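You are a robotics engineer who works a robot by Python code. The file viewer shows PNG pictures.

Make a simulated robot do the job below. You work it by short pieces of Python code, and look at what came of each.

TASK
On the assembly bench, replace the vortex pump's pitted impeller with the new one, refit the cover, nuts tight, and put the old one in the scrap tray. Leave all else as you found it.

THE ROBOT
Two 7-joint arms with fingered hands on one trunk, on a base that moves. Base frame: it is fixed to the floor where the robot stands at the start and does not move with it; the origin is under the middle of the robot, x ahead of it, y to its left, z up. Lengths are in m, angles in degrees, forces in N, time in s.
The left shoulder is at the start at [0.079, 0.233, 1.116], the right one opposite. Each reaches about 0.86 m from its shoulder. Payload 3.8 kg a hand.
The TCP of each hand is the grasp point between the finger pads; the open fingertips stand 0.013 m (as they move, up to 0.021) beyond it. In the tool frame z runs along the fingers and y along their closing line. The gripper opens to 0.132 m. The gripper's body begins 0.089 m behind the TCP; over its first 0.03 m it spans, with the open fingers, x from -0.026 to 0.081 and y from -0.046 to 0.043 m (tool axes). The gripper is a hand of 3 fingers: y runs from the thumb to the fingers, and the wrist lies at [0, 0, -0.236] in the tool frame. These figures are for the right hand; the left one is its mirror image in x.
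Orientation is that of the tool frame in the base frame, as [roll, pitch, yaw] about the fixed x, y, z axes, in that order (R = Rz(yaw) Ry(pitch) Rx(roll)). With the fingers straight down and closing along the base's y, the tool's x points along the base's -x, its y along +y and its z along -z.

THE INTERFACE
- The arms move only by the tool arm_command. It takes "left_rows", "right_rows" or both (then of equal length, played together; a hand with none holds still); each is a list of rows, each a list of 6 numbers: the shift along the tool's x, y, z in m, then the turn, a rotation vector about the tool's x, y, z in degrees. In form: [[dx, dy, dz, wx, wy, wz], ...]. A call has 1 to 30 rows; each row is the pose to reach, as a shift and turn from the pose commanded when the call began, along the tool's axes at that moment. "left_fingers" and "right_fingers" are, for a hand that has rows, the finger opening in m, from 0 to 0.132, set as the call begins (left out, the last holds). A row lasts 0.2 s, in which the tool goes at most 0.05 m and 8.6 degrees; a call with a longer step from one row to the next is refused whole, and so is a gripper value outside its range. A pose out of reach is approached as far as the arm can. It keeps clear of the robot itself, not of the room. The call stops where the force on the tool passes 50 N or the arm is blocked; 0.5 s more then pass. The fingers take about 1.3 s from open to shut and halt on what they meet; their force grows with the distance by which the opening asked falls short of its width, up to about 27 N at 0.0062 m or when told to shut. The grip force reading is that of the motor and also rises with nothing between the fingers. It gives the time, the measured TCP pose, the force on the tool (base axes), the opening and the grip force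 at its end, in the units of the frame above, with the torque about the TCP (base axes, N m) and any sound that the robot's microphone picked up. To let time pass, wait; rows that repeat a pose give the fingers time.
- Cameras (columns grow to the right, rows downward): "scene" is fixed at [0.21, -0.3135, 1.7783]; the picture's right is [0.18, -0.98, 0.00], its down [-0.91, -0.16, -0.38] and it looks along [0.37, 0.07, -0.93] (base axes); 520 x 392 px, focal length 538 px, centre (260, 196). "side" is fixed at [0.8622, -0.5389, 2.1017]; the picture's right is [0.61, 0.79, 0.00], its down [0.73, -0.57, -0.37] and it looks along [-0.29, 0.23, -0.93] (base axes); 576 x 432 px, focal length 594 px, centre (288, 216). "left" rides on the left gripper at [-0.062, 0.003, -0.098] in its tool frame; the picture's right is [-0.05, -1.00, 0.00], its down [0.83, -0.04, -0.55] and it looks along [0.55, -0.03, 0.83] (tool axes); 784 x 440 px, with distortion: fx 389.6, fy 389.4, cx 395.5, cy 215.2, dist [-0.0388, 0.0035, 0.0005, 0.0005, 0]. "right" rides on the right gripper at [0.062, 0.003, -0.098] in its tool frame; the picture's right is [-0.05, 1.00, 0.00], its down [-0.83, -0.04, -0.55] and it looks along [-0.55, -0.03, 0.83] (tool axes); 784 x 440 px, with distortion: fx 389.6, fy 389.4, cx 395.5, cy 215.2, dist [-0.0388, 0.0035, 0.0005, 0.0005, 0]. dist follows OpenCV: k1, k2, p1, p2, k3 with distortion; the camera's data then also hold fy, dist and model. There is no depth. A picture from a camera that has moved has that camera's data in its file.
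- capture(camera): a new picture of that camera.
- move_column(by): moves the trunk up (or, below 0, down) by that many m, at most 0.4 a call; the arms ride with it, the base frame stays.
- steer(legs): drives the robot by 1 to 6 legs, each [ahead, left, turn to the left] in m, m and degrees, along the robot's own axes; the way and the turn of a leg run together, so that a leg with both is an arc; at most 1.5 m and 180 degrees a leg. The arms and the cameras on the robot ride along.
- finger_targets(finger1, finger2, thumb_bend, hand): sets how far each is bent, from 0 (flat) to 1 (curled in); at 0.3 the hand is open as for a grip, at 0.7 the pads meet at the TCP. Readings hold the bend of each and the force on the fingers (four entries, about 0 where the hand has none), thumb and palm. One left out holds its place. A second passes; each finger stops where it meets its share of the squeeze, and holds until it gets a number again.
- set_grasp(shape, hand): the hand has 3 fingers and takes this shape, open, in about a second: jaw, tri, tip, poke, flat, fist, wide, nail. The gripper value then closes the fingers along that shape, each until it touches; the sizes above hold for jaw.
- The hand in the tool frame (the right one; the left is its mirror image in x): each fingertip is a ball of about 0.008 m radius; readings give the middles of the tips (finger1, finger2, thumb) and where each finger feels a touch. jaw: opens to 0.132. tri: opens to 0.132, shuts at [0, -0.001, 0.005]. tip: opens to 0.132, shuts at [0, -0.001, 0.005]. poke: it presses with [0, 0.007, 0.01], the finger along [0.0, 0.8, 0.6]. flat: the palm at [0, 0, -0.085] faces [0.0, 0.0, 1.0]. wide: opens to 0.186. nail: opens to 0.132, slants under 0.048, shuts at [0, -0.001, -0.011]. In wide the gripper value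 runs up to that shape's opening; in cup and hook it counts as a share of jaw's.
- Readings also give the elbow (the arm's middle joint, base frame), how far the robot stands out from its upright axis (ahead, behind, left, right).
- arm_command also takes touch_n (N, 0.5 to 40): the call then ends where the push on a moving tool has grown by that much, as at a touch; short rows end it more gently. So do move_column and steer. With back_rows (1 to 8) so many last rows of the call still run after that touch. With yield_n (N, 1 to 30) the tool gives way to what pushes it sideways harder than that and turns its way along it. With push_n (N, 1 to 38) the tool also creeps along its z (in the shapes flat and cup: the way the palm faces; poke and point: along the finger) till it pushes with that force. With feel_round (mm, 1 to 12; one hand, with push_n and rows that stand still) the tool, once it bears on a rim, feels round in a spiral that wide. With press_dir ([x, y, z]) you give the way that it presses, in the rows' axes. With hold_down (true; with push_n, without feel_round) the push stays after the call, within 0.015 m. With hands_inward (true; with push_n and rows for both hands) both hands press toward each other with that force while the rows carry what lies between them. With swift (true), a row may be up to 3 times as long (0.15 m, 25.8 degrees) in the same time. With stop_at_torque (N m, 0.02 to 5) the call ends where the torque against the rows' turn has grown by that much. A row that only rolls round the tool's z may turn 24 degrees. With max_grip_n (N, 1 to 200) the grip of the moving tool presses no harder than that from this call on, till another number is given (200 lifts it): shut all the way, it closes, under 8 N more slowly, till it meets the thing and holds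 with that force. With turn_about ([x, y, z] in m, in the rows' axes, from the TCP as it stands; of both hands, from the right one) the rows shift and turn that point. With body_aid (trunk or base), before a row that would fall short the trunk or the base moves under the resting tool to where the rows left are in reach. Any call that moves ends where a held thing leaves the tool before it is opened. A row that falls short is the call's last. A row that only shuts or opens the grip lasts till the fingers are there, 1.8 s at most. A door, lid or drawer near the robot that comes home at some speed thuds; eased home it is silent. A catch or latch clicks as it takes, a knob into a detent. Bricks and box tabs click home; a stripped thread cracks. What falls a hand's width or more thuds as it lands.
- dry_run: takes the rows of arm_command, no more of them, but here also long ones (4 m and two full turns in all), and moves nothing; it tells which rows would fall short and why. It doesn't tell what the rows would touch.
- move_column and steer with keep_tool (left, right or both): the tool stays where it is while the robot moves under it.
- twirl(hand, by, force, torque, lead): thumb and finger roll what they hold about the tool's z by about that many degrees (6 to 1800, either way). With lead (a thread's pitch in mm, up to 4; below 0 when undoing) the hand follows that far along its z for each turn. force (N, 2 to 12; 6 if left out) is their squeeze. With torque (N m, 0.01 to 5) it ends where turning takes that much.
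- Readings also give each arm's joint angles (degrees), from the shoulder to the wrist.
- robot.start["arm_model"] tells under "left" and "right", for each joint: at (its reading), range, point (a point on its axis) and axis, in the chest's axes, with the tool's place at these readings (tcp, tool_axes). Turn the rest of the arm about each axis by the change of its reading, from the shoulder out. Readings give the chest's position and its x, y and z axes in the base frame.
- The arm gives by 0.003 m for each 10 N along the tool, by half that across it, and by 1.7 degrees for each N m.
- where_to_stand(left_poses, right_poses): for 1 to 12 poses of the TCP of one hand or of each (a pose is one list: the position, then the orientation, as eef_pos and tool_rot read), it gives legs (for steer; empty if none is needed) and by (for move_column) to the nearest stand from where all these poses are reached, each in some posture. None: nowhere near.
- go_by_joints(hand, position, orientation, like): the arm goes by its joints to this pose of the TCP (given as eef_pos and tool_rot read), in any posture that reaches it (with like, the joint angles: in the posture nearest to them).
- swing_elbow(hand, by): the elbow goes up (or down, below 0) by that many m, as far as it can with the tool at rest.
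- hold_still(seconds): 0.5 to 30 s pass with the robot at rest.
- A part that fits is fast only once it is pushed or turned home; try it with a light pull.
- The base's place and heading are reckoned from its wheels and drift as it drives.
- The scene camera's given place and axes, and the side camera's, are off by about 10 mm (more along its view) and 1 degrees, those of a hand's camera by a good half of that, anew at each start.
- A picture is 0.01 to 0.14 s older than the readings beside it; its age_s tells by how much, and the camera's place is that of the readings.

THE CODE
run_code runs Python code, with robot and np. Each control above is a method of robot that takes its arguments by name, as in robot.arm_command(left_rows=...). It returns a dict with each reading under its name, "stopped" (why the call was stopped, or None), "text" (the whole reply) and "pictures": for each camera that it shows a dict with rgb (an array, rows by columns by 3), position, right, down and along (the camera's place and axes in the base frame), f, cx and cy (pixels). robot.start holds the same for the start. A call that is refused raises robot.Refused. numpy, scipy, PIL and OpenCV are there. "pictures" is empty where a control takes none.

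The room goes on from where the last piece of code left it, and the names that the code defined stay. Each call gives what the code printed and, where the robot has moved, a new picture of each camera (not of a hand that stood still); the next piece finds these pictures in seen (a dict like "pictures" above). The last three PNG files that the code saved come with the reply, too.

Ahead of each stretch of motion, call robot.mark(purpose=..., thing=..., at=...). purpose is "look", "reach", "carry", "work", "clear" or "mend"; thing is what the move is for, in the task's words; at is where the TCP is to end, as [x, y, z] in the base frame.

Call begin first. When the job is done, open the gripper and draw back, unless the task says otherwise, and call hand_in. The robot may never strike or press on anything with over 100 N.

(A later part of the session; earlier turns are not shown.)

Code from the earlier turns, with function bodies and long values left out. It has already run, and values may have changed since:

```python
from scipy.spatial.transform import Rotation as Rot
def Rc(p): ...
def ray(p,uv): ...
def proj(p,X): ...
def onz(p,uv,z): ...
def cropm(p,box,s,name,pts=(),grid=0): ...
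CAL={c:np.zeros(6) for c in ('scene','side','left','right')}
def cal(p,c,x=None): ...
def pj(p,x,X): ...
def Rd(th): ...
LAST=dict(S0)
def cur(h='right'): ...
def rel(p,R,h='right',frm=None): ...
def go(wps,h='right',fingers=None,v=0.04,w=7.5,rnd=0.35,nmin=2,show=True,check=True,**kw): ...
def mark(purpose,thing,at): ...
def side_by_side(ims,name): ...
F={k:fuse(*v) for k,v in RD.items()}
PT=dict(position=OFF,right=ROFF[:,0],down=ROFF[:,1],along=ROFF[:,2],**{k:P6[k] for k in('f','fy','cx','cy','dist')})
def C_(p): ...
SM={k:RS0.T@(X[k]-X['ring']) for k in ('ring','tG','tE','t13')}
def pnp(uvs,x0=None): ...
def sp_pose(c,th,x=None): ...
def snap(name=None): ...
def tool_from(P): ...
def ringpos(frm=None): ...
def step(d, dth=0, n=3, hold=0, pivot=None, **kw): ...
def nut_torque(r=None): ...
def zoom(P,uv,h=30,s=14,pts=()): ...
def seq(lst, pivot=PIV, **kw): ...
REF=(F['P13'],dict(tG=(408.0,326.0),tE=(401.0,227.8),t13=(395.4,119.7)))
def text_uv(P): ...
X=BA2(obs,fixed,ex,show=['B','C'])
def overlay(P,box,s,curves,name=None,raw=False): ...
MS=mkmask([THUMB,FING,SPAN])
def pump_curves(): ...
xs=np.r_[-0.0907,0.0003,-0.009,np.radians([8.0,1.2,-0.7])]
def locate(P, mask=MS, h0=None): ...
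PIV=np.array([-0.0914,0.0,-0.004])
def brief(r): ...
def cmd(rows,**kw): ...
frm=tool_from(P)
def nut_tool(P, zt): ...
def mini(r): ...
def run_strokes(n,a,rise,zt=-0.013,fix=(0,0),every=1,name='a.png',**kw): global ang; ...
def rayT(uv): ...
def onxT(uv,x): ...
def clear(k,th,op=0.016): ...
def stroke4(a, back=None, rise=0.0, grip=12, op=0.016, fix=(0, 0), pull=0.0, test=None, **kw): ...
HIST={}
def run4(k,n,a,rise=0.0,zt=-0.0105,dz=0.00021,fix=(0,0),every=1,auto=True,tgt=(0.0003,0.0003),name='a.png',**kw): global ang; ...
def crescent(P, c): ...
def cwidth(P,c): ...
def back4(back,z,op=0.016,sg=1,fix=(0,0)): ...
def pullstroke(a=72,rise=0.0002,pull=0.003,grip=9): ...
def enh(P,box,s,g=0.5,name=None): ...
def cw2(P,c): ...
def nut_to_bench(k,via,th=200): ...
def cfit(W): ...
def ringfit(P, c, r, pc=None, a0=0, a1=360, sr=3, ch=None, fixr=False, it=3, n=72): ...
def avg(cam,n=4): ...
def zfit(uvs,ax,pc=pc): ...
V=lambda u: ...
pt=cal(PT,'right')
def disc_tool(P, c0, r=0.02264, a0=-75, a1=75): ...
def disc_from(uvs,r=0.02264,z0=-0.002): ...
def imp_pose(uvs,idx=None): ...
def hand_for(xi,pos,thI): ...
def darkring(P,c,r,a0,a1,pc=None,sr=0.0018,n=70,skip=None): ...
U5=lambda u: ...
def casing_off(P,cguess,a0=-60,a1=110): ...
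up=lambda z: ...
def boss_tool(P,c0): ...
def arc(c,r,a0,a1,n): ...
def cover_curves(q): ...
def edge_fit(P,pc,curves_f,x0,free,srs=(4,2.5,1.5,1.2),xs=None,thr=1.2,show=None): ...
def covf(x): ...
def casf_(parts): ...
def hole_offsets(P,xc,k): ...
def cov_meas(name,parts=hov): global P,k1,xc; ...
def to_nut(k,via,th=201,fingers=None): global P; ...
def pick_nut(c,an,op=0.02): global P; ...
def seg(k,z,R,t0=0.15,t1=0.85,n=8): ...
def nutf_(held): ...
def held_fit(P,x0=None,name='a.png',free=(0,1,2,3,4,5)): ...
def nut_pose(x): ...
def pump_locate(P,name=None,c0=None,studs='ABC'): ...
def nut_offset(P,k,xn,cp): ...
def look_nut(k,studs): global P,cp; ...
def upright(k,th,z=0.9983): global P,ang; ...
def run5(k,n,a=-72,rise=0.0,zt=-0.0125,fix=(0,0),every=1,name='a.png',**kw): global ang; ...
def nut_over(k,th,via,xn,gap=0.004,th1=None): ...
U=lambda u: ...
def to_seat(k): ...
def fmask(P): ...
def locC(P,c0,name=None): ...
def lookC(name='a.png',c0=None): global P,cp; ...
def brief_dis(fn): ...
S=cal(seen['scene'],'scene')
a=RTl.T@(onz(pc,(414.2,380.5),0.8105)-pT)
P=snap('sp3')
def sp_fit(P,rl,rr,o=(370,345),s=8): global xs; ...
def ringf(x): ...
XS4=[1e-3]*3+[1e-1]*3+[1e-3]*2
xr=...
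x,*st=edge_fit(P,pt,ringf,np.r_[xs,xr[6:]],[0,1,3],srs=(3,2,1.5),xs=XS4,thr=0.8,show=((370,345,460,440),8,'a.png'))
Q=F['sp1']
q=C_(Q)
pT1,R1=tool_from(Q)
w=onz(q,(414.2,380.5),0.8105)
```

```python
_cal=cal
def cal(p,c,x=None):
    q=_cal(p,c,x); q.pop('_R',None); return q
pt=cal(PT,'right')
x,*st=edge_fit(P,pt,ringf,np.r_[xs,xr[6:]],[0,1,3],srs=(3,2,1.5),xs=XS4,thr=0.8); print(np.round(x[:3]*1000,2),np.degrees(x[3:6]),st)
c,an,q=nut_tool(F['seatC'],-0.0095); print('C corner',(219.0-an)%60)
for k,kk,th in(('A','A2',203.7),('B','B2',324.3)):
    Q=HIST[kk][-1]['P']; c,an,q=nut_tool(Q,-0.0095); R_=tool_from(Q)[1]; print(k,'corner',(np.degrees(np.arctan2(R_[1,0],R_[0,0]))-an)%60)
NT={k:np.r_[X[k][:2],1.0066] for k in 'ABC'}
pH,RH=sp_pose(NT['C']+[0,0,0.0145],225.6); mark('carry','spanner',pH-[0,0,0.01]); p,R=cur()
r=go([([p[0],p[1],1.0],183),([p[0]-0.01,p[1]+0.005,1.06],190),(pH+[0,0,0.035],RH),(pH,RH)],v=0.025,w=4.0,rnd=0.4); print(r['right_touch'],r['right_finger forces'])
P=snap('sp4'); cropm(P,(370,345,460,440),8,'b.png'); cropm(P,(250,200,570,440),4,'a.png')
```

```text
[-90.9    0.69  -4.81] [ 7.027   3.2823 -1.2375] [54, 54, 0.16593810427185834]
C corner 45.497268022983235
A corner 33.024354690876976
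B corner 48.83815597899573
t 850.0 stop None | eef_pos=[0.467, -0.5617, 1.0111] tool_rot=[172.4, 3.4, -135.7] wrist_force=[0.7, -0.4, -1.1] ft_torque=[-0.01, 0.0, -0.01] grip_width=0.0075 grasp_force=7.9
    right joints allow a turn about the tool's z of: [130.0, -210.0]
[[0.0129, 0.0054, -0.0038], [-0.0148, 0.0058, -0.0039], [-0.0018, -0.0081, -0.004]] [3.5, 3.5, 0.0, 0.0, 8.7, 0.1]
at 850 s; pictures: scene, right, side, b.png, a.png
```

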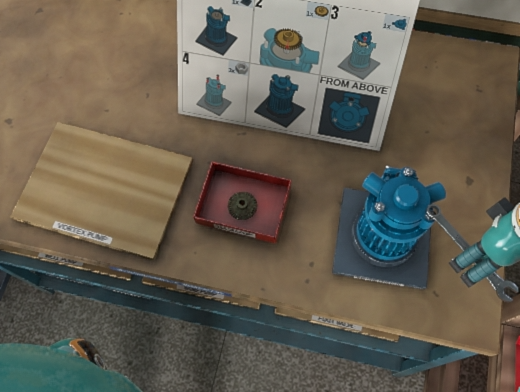

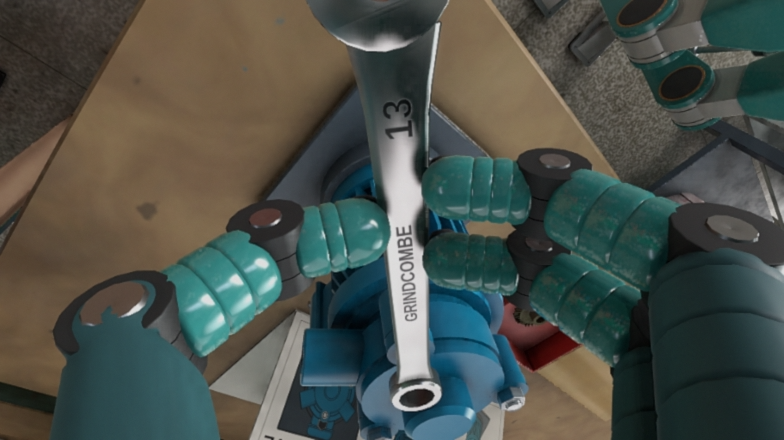

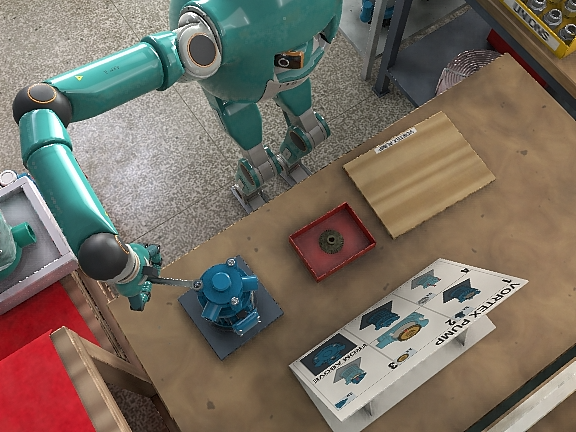

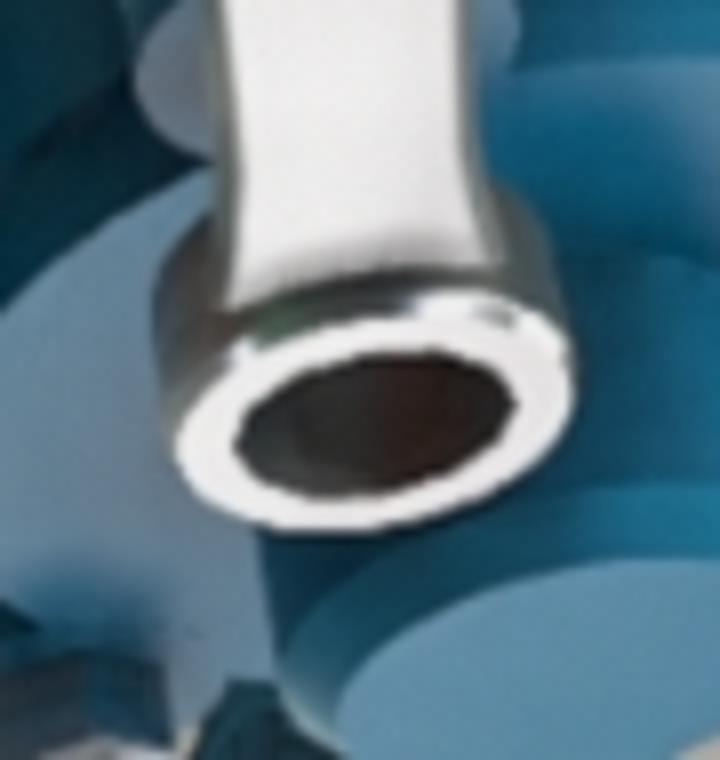

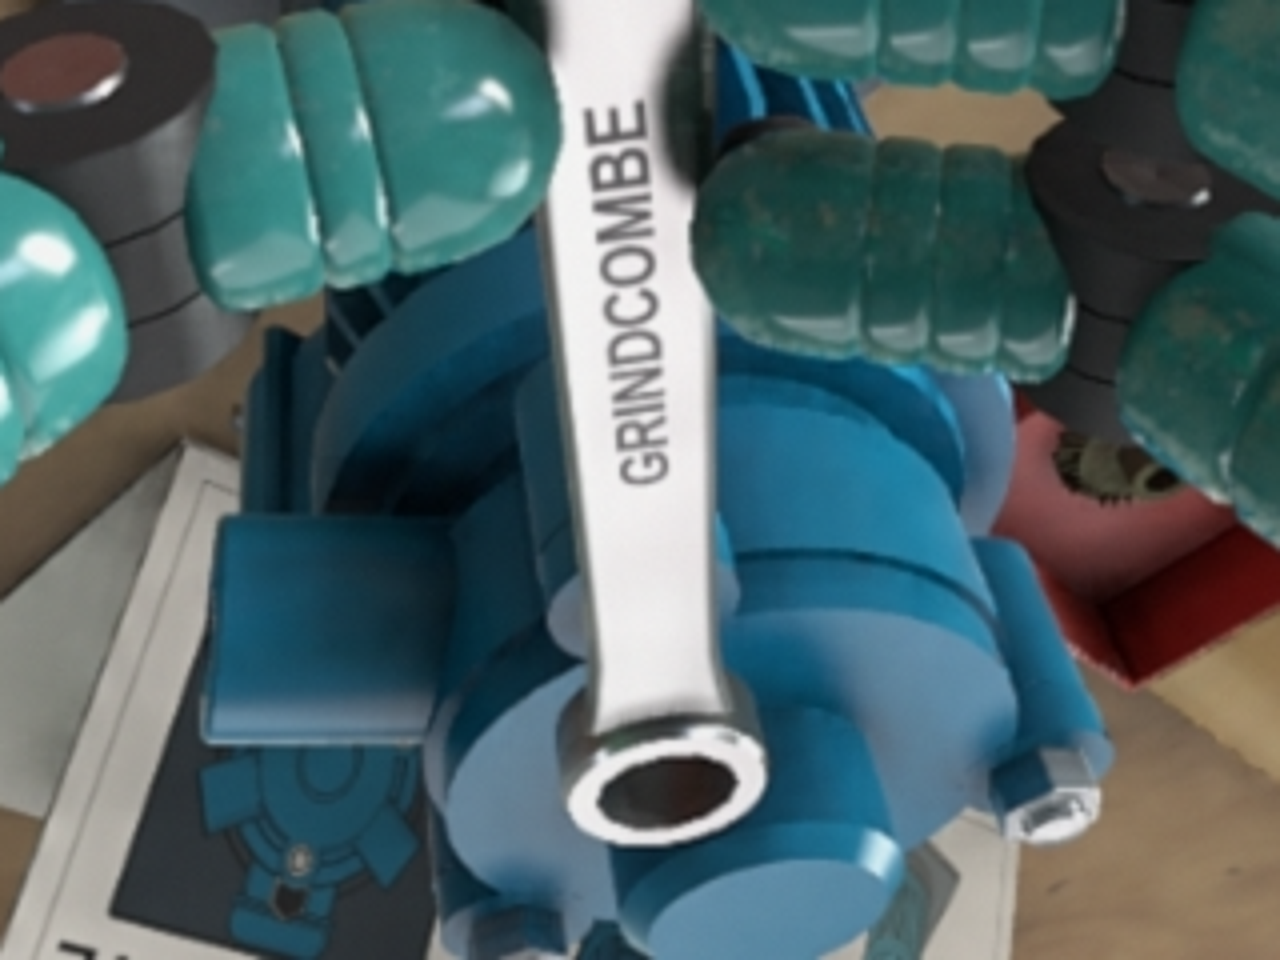

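```python
def sp_auto(P):
    global xs
    x,*st=edge_fit(P,pt,ringf,np.r_[xs,xr[6:]],[0,1,3],srs=(3,2,1.5),xs=XS4,thr=0.8); Rm=Rot.from_rotvec(x[3:6]).as_matrix()
    uv={k:pj(pt,np.zeros(6),(x[:3]+Rm@SM[k])[None])[0] for k in('rl','rr')}; uv.update(text_uv(P)); xs=pnp(uv,xs); return xs
def ring_meas(k,name='a.png',h0=None):
    global P,frm
    P=snap(); sp_auto(P); locate(P,MS) if h0 is None else locate(P,MS,h0); frm=tool_from(P); c,th,ax=ringpos(frm); b=c+ax*0.008
    d=NT[k]-b; print('ring top',np.round(c,4),'heading',th,'tilt',np.round(np.degrees(Rd(th).T@ax)[:2],1),'nut - ring bottom',np.round(d*1000,2),'along/side',np.round((Rd(th).T@d)[:2]*1000,2))
    if name: overlay(P,(290,280,550,440),5,pump_curves(),name)
    return d,th
try:
    d,th=ring_meas('C')
except Exception as e:
    import traceback; traceback.print_exc()
```

```text
pnp [-90.7074   0.8426  -4.9766] [ 6.486   3.1144 -1.1829] [-0.1  0.   0.1 -0.   0.1 -0.2  0.1  0.1 -0.1 -0. ]
h [ 0.2  0.5 -1. ] {'rim': (58, 0.17), 'groove': (18, 0.21), 'boss': (15, 0.31), 'lugA': (9, 0.61), 'lugB': (13, 0.15)}
ring top [ 0.5319 -0.4987  1.0224] heading 225.7 tilt [-0.4  1.2] nut - ring bottom [-0.64  1.26 -7.77] along/side [-0.45  1.34]
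at 850 s; pictures: a.png
```

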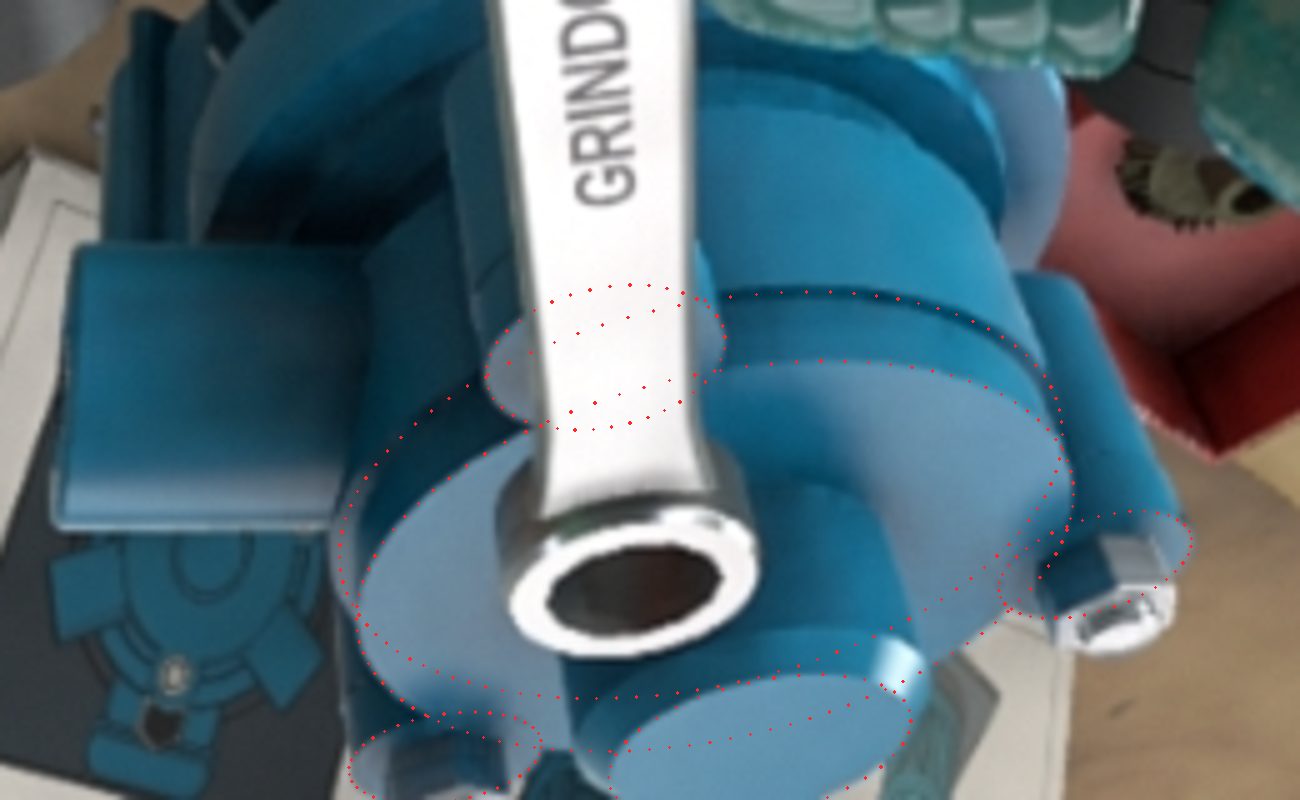

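```python
mark('work','nut',[0.468,-0.561,1.0])
r=step([-0.0006,0.0011,-0.004],n=3)
d,th=ring_meas('C',None)
def ring_down(k,d,top=1.0108):
    z=ringpos(frm)[0][2]-top; e=list(d[:2]*0.7)
    r=seq([([*e,-z*t],0) for t in(0.2,0.45,0.7,0.9,1.0)],touch_n=2.5); print(r['right_touch'],r['right_finger forces'])
    d,th=ring_meas(k,None); cropm(P,(340,320,490,440),8,'a.png'); return d,th
if np.linalg.norm(d[:2])<0.0007: d,th=ring_down('C',d)
```

```text
t 850.8 stop None | eef_pos=[0.4655, -0.5611, 1.0074] tool_rot=[172.5, 3.5, -135.9] wrist_force=[-0.5, -1.0, -0.6] ft_torque=[0.0, 0.01, 0.0] grip_width=0.0075 grasp_force=7.5
    right joints allow a turn about the tool's z of: [130.0, -210.0]
pnp [-90.6884   0.8485  -4.9852] [ 6.5081  3.1282 -1.187 ] [-0.   0.  -0.   0.   0.1 -0.2  0.1  0.1 -0.1 -0. ]
h [-0.6  0.1 -0.1] {'rim': (58, 0.12), 'groove': (19, 0.15), 'boss': (12, 0.23), 'lugA': (3, 0.43), 'lugB': (16, 0.14)}
ring top [ 0.5308 -0.499   1.0187] heading 225.5 tilt [-0.4  1. ] nut - ring bottom [ 0.48  1.6  -4.11] along/side [-1.48  0.78]
at 851 s; pictures: scene, right, side
```

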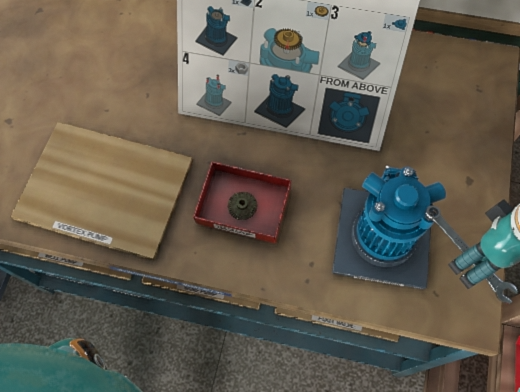

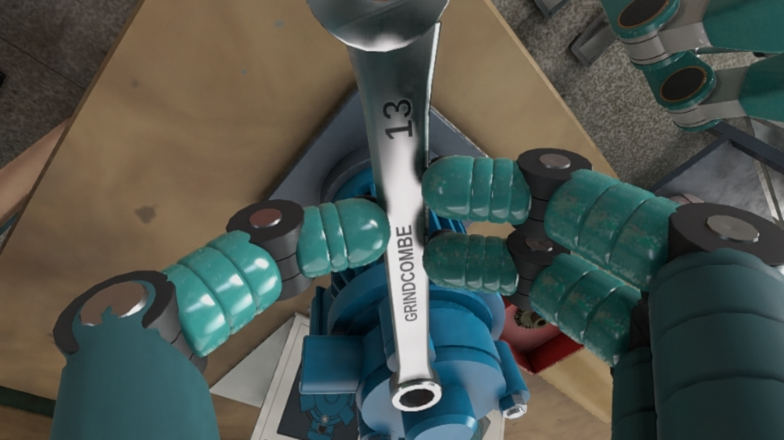

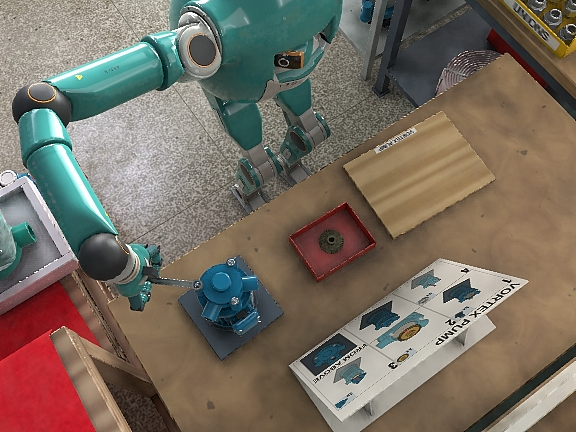

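```python
r=step([0.0004,0.0015,-0.001],n=2,hold=1)
d,th=ring_meas('C',None)
if np.linalg.norm(d[:2])<0.0007: d,th=ring_down('C',d)
```

```text
t 851.5 stop None | eef_pos=[0.4665, -0.5589, 1.0065] tool_rot=[172.4, 3.5, -135.9] wrist_force=[0.1, -0.8, -0.8] ft_torque=[-0.06, -0.01, -0.01] grip_width=0.0075 grasp_force=8.0
    right joints allow a turn about the tool's z of: [130.0, -210.0]
pnp [-90.6929   0.8586  -4.9883] [ 6.5731  3.1203 -1.1925] [-0.   0.  -0.   0.   0.1 -0.2  0.1  0.1 -0.1 -0. ]
h [-0.1 -0.5 -0.2] {'rim': (58, 0.12), 'groove': (21, 0.14), 'boss': (11, 0.44), 'lugA': (1, 0.16), 'lugB': (13, 0.23)}
ring top [ 0.5306 -0.4972  1.017 ] heading 225.5 tilt [-0.4  1. ] nut - ring bottom [ 0.63 -0.26 -2.43] along/side [-0.26 -0.63]
t 852.9 stop None | eef_pos=[0.4662, -0.5595, 1.0007] tool_rot=[172.4, 3.6, -135.9] wrist_force=[0.4, 0.6, 0.3] ft_torque=[0.07, 0.0, 0.02] grip_width=0.0076 grasp_force=8.3
    right joints allow a turn about the tool's z of: [130.0, -210.0]
[[0.015, 0.0063, -0.0044], [-0.0161, 0.0059, -0.0039], [0.0031, -0.0077, -0.0054]] [3.2, 4.1, 0.1, 0.0, 12.0, 0.1]
pnp [-87.1998   0.4982  -7.2569] [ 4.6776  5.5845 -0.9154] [-1.5  0.7  1.5  0.3 -0.  -4.8  0.2  3.1 -0.1 -0.5]
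h [-0.   0.4 -0. ] {'rim': (52, 0.12), 'groove': (17, 0.18), 'lugB': (13, 0.13)}
ring top [ 0.5291 -0.5006  1.0134] heading 225.6 tilt [1.9 2.9] nut - ring bottom [2.6  3.23 1.19] along/side [-4.13  0.4 ]
at 853 s; pictures: scene, right, side, a.png
```

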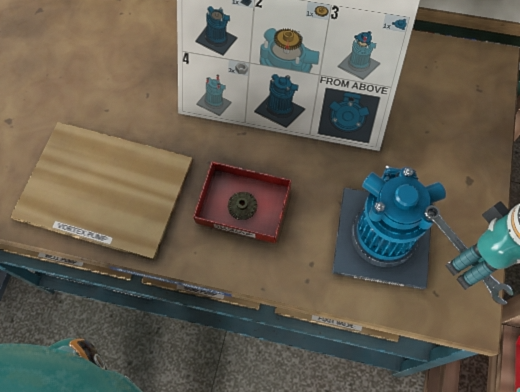

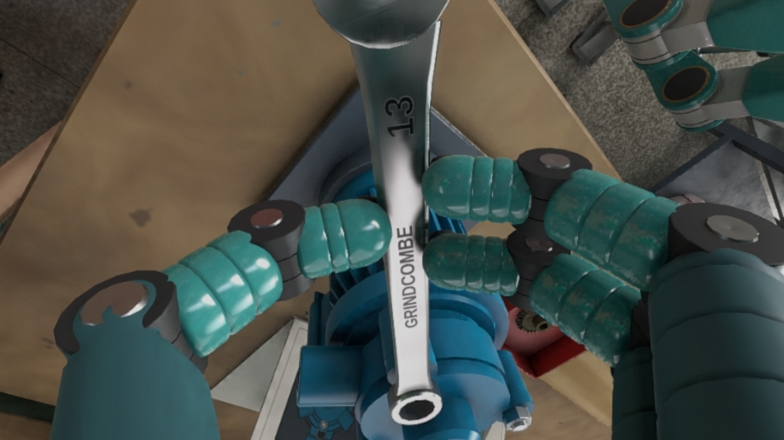

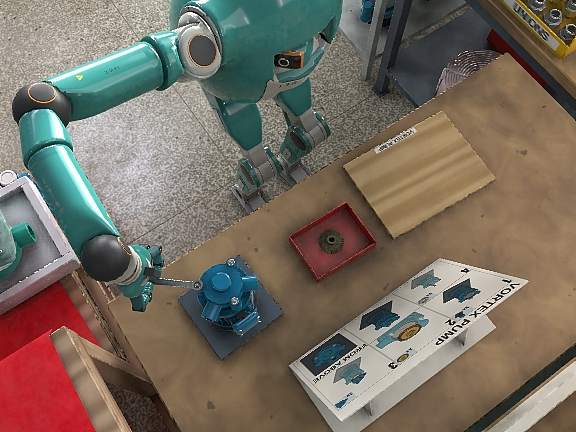

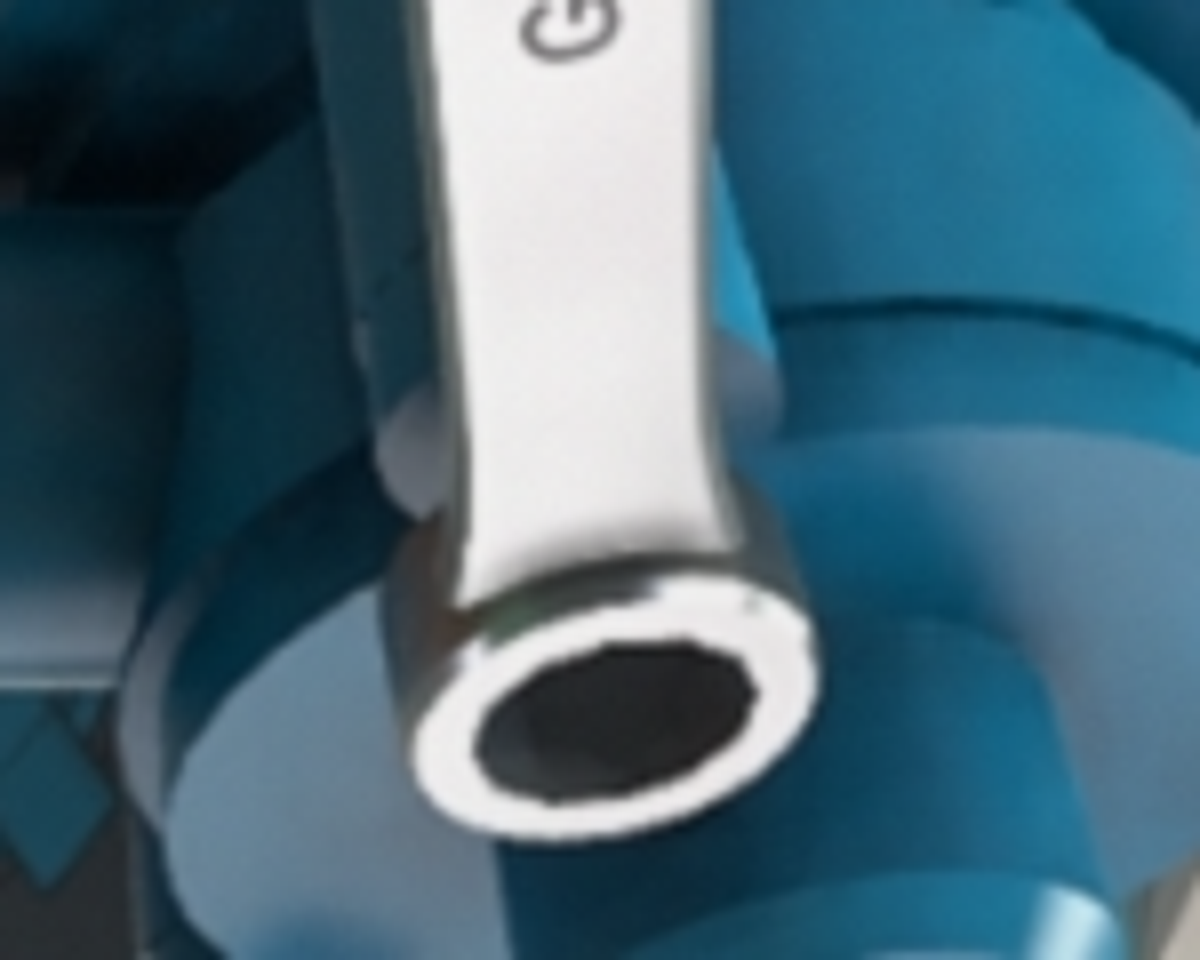

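```python
sp_fit(P,(474,750),(757,690),o=(340,320)); d,th=ring_meas('C','b.png')
S1=avg('scene',6); S2=avg('side',6)
s1=cal(S1,'scene'); s2=cal(S2,'side')
u1=proj(s1,NT['C'])[0]; u2=proj(s2,NT['C'])[0]; print(u1,u2)
side_by_side([zoom(S1,u1,14,24,[u1]),zoom(S2,u2,14,24,[u2])],'a.png')
```

```text
{'rl': array([399.2, 413.8]), 'rr': array([434.6, 406.2]), 'tG': array([411.2, 327.1]), 'tE': array([404.6, 226.8]), 't13': array([399.5, 116.4])}
pnp [-90.567    0.6394  -9.9768] [10.6288  0.3306 -0.6659] [-0.5  0.1  0.6 -0.2 -0.1  0.2 -0.  -0.3  0.1  0.2]
pnp [-90.6748   0.6465 -10.1881] [ 9.4879  0.0749 -0.6709] [-0.2 -0.   0.1 -0.1  0.   0.6  0.  -0.5 -0.   0.2]
h [-0.   0.4 -0. ] {'rim': (52, 0.13), 'groove': (17, 0.19), 'lugB': (13, 0.14)}
ring top [ 0.5316 -0.4985  1.0165] heading 224.8 tilt [-3.5 -1.9] nut - ring bottom [-0.93  1.07 -1.97] along/side [-0.09  1.41]
[430.5488 214.6529] [198.2396 285.7878]
origin 417 201 scale 24
origin 184 272 scale 24
at 853 s; pictures: b.png, a.png
```

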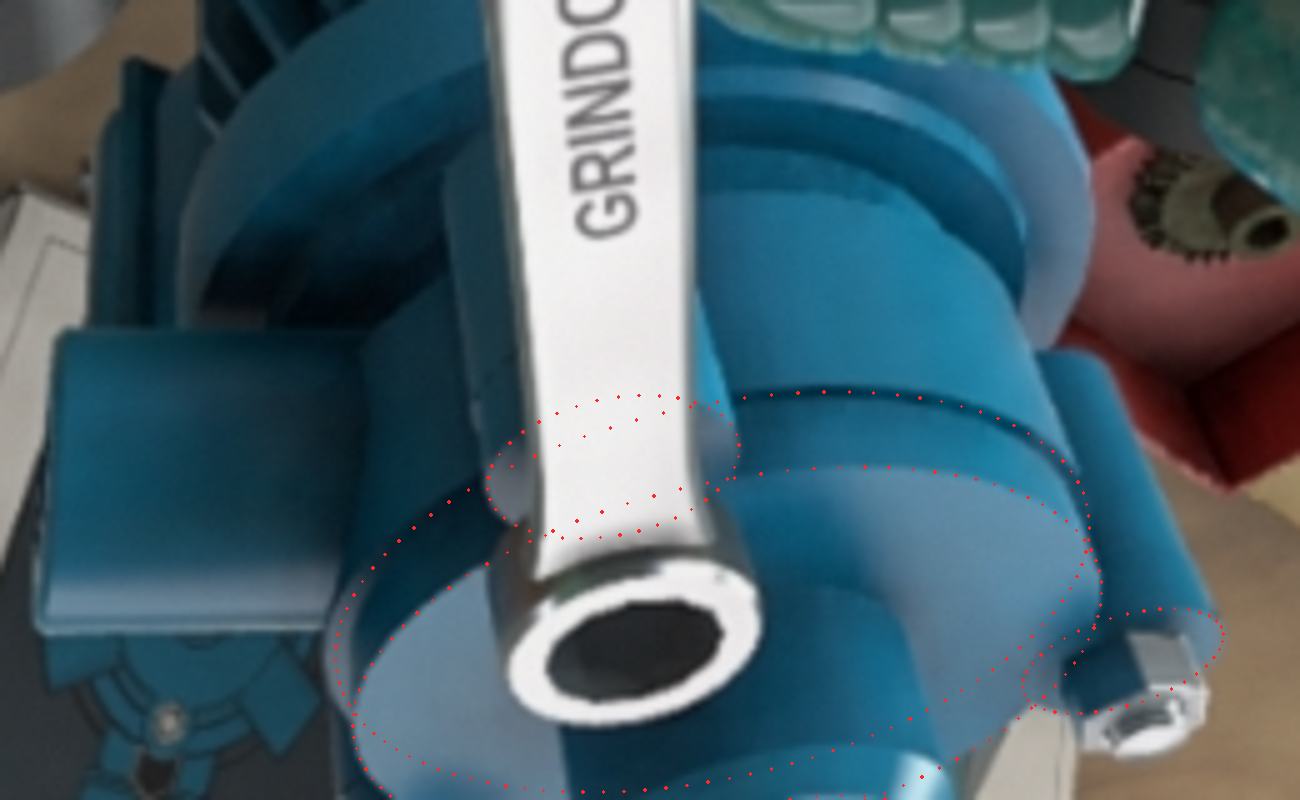

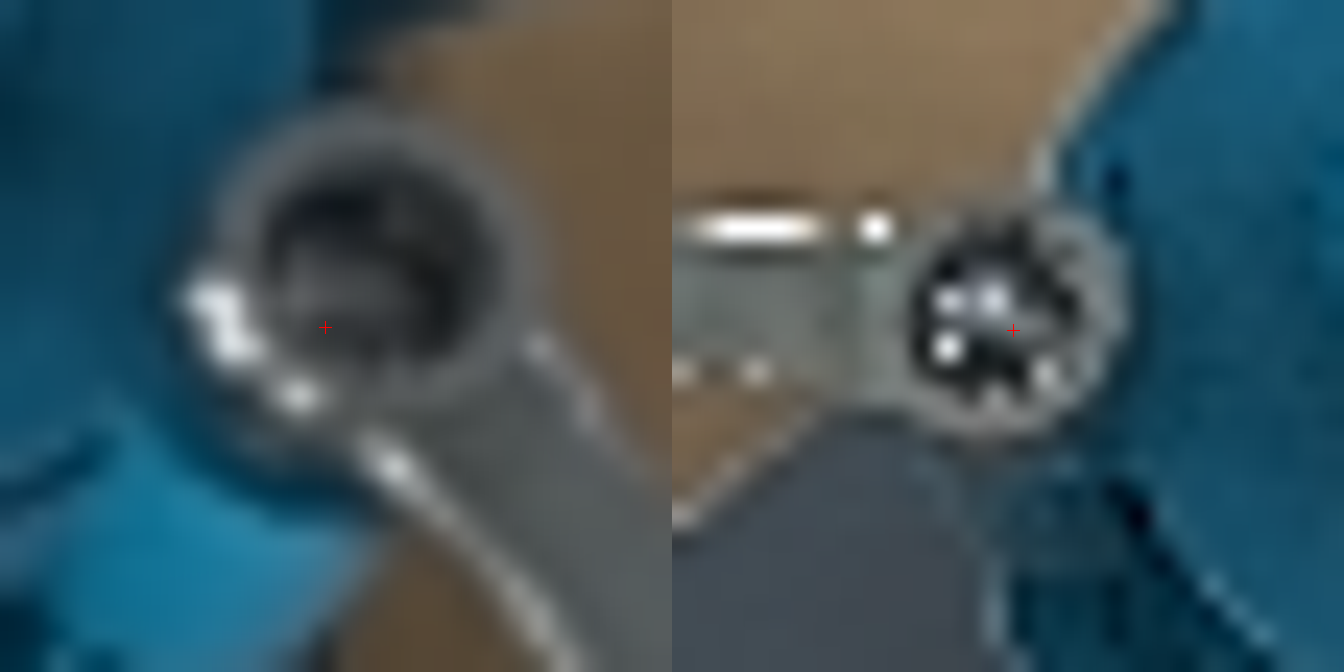

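```python
def ring_to(k,top,th,n=4,extra=(0,0),hold=1,**kw):
    pH,RH=sp_pose(np.r_[NT[k][:2]+np.array(extra),top],th); q=np.array(rel(pH,RH,frm=frm))
    return cmd([list(map(float,q*t)) for t in list(np.linspace(0,1,n+1)[1:])+[1]*hold],**kw)
mark('work','nut',[0.467,-0.561,1.003])
r=ring_to('C',1.0155,225.5)
def ring_meas2(k,name=None):
    # find the ring by a search along the picture's columns first
    global xs
    Q=snap(); best=None; o=pt['position']
    for dz in np.arange(-0.007,0.0071,0.001):
        x0=np.r_[xs,xr[6:]]; x0[2]+=dz; x,*st=edge_fit(Q,pt,ringf,x0,[0,1,3],srs=(2,1.5),xs=XS4,thr=2.0); sc=st[0]-60*st[2]-abs(x[0]-xs[0])*3000
        if best is None or sc>best[0]: best=(sc,x,st)
    xs=best[1][:6]; return ring_meas(k,name)
d,th=ring_meas2('C'); cropm(P,(340,320,490,440),8,'a.png',list(pj(pt,np.zeros(6),ringf(np.r_[xs,xr[6:]])[0][::2])))
```

```text
854.3 None [0.4674, -0.5611, 1.005] -135.0 F [0.0, 0.3, -0.3] Tz 0.02 w 0.0062 8.2 [[11.2, -10.5], [11.2, -10.3], [-13.1, -12.2]] [3.5, 4.2, 9.7]
pnp [-90.4859   1.7836 -11.9302] [14.6902 -1.2011 -0.8262] [ 0.2 -0.2 -0.1 -0.   0.   1.  -0.4 -0.8  0.2  0.2]
h [-0.1 -0.1 -0.3] {'rim': (45, 0.2), 'groove': (17, 0.25), 'lugB': (14, 0.23)}
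ring top [ 0.5311 -0.4968  1.0167] heading 225.8 tilt [-0.9 -5.4] nut - ring bottom [-0.54  0.   -2.09] along/side [0.37 0.39]
at 854 s; pictures: scene, right, side, a.png
```

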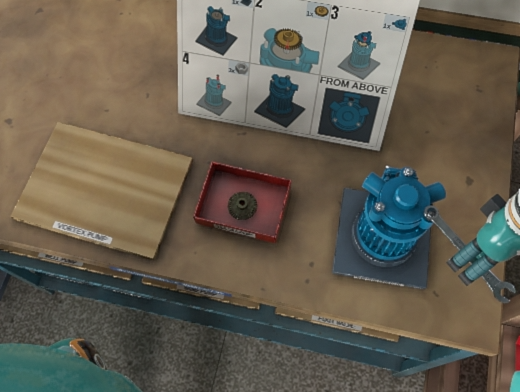

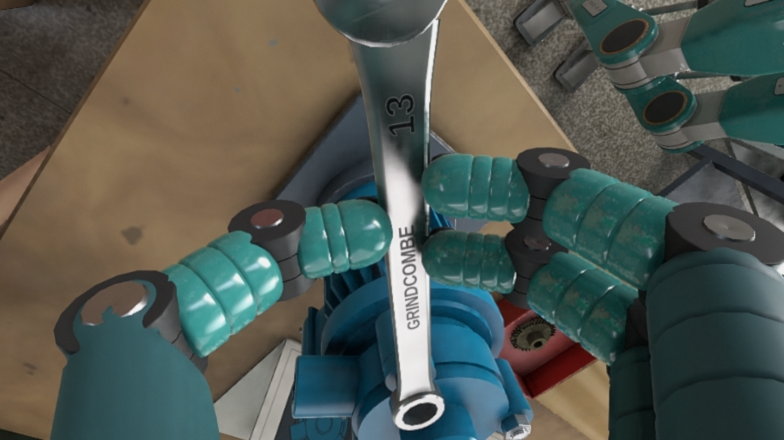

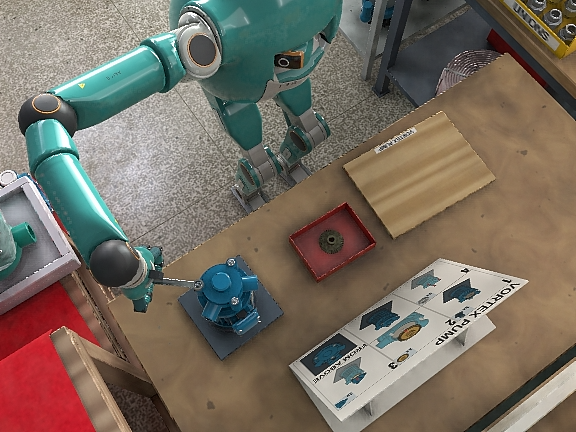

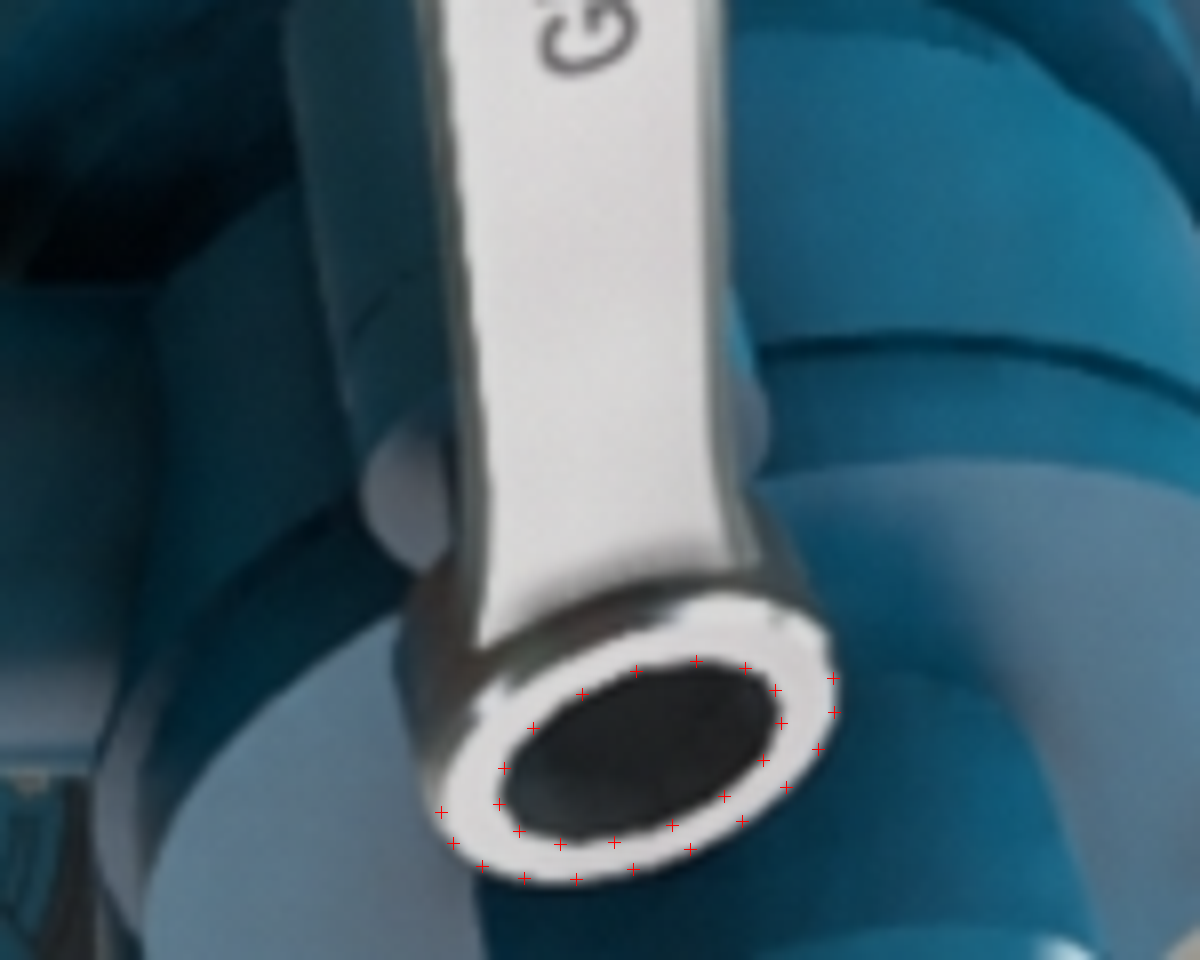

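```python
import inspect
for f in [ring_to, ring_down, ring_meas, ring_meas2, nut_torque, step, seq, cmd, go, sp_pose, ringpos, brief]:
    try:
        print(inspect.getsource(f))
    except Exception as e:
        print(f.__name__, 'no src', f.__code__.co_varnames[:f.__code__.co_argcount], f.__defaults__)
print(LAST['text'][:2500])
print(xs, PIV)
```

```text
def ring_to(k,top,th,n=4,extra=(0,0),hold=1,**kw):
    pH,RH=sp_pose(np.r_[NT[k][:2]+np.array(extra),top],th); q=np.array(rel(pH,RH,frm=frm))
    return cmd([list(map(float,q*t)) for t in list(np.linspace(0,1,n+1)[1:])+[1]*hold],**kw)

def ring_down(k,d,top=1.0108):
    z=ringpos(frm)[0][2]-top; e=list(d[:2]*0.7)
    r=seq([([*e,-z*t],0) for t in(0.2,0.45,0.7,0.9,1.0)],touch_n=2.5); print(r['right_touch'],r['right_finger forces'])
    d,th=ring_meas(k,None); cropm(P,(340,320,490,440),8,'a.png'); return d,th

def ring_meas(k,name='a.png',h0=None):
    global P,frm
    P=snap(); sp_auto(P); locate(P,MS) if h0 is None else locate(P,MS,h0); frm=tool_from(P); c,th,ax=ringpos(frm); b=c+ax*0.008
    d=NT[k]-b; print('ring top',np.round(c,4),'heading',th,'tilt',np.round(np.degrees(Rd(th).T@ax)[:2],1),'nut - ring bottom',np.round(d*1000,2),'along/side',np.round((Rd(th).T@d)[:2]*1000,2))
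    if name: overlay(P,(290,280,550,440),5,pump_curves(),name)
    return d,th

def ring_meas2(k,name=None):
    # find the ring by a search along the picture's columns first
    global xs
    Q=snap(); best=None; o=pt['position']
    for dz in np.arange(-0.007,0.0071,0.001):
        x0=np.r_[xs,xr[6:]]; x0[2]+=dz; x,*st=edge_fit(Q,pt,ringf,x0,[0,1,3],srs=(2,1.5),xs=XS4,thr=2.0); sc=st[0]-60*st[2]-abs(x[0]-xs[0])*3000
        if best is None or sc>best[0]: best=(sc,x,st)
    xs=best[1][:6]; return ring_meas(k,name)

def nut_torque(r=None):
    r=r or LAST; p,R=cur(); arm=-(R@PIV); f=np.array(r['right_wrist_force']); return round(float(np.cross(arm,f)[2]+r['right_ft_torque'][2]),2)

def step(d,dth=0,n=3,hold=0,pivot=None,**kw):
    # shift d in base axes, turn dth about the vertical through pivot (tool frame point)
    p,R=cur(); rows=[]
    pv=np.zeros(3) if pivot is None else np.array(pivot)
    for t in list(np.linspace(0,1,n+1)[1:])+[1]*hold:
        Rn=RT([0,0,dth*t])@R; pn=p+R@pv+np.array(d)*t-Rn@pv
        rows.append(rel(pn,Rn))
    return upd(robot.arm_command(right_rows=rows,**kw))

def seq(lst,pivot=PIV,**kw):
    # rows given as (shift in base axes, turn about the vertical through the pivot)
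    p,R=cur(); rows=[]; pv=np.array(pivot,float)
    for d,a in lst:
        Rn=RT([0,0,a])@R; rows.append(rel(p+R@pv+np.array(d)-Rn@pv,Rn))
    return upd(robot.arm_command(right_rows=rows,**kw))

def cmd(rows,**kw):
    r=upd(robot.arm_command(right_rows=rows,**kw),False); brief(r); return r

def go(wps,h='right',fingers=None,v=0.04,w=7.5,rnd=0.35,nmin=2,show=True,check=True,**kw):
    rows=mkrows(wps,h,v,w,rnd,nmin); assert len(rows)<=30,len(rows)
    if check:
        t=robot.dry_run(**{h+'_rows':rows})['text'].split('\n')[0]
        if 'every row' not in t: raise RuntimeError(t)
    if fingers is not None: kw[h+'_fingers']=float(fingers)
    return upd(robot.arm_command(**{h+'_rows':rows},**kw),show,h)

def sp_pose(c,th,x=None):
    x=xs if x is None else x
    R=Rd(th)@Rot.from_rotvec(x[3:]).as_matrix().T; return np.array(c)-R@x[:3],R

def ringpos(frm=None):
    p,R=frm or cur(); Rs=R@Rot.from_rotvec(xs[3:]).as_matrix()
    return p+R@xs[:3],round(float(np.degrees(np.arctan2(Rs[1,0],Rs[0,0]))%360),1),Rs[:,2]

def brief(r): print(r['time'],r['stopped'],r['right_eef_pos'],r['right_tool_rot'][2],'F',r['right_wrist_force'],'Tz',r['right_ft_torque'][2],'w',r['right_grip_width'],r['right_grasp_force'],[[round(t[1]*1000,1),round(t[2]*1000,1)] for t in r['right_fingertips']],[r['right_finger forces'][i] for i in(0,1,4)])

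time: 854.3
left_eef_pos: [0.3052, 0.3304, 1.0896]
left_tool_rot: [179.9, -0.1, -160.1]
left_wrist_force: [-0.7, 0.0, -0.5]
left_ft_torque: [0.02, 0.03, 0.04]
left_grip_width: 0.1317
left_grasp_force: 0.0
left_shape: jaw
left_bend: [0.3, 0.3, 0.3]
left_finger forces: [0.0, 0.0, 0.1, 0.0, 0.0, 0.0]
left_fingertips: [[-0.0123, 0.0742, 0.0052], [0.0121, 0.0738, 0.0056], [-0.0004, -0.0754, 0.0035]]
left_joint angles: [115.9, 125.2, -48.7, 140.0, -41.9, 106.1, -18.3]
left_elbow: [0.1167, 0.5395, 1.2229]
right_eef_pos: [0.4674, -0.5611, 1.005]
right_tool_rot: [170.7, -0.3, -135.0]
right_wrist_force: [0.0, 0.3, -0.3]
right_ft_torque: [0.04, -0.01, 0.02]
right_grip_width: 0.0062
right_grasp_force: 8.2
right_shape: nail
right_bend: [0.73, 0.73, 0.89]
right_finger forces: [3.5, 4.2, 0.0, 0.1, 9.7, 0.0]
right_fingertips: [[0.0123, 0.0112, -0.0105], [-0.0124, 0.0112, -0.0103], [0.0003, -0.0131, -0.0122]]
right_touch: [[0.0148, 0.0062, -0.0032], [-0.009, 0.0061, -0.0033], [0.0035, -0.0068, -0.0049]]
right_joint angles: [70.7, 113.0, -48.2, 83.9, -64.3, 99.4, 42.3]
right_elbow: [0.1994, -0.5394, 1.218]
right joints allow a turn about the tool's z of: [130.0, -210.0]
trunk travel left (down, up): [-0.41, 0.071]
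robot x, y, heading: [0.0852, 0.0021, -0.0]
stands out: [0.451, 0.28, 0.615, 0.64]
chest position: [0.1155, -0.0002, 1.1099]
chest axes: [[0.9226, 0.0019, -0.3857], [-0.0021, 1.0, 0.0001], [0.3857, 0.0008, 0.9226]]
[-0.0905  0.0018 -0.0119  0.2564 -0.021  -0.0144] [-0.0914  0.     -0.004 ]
at 854 s; pictures: none, as the robot has not moved
```

```python
d,th=ring_meas2('C','a.png')
from PIL import Image
Image.fromarray(P['rgb']).save('b.png')
S=robot.capture('side')['pictures']['side']; Sc=robot.capture('scene')['pictures']['scene']
Image.fromarray(np.hstack([np.pad(Sc['rgb'],((0,40),(0,0),(0,0))),S['rgb']])).resize((1644,648),Image.LANCZOS).save('c.png')
print(np.round(xs[:3]*1000,1),np.round(np.degrees(xs[3:]),1))
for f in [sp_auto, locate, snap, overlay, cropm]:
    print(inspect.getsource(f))
```

```text
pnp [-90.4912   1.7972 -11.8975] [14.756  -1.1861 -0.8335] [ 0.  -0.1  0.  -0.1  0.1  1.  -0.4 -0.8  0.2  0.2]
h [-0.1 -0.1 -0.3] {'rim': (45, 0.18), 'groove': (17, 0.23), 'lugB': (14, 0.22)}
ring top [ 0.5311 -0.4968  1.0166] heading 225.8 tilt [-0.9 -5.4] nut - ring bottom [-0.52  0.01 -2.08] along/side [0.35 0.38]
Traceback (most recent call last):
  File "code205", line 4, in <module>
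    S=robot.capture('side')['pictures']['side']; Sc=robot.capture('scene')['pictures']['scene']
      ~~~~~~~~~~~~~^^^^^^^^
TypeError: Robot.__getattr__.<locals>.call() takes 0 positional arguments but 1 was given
at 854 s; pictures: a.png, b.png
```

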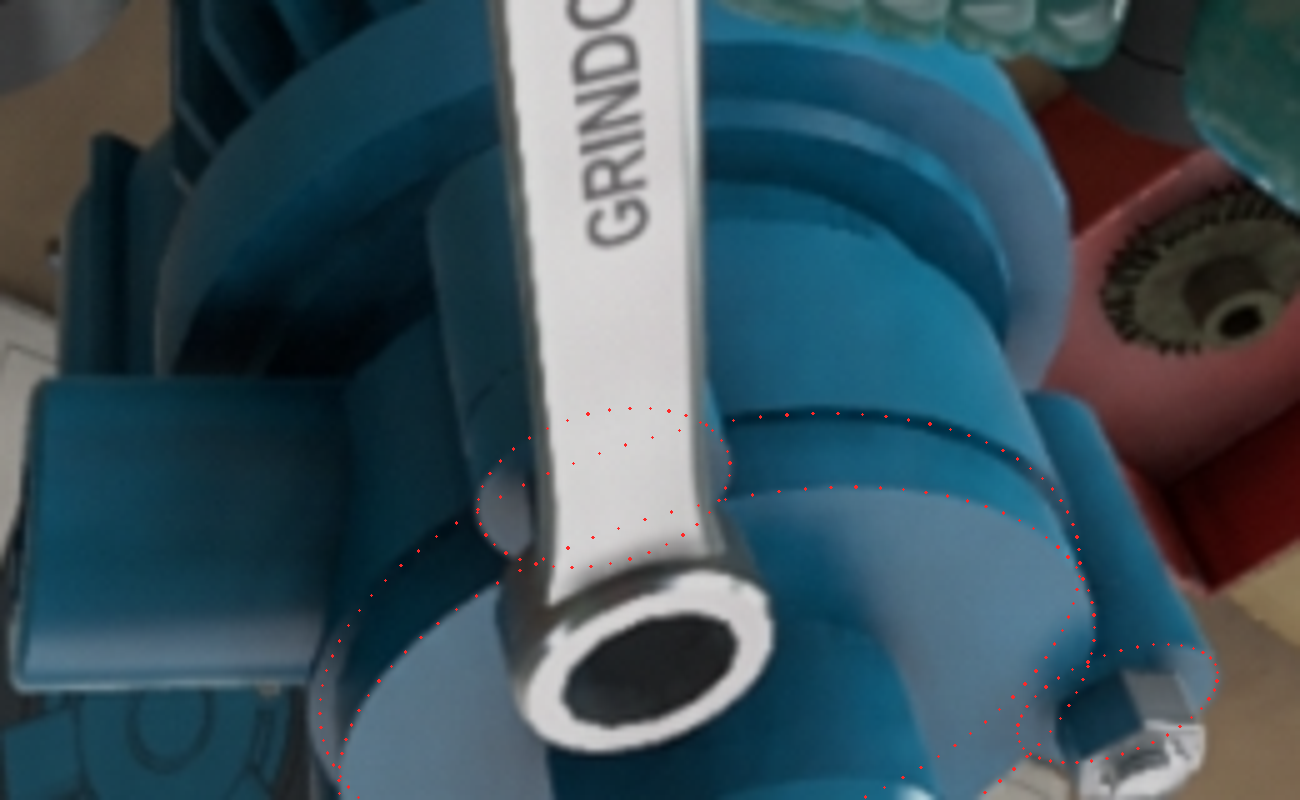

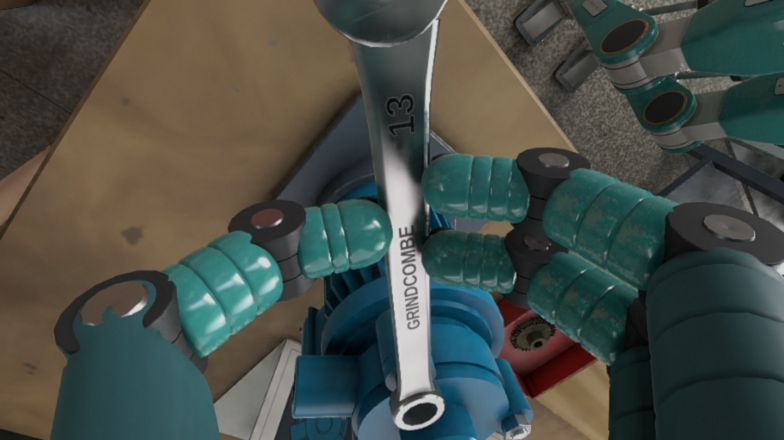

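```python
robot.mark(purpose='mend',thing='spanner ring onto cover nut',at=[0.467,-0.561,1.005])
r=ring_to('C',1.0168,225.5,n=4,hold=1)
d,th=ring_meas2('C','a.png'); print(np.round(xs[:3]*1000,1),np.round(np.degrees(xs[3:]),1), r['right_touch'])
Image.fromarray(P['rgb']).save('b.png')
```

```text
855.5 None [0.4659, -0.5587, 1.0059] -135.1 F [0.5, 0.6, -1.1] Tz 0.03 w 0.0068 8.7 [[11.0, -11.4], [11.0, -11.2], [-13.1, -12.2]] [3.9, 3.7, 10.7]
pnp [-90.5883   1.3153 -11.4417] [ 9.1871 -0.8694 -1.0223] [-0.4 -0.   0.4 -0.2  0.1  0.9 -0.1 -0.8  0.1  0.3]
h [-0.2  0.3 -0.2] {'rim': (45, 0.12), 'groove': (19, 0.26), 'lugB': (14, 0.12)}
ring top [ 0.5313 -0.4969  1.0169] heading 225.8 tilt [-0.2  5.6] nut - ring bottom [ 0.43 -0.96 -2.32] along/side [ 0.39 -0.98]
[-90.6   1.3 -11.4] [ 9.2 -0.9 -1. ] [[0.0137, 0.0065, -0.0037], [-0.01, 0.0058, -0.004], [0.0016, -0.0081, -0.0039]]
at 856 s; pictures: scene, right, side, a.png, b.png
```

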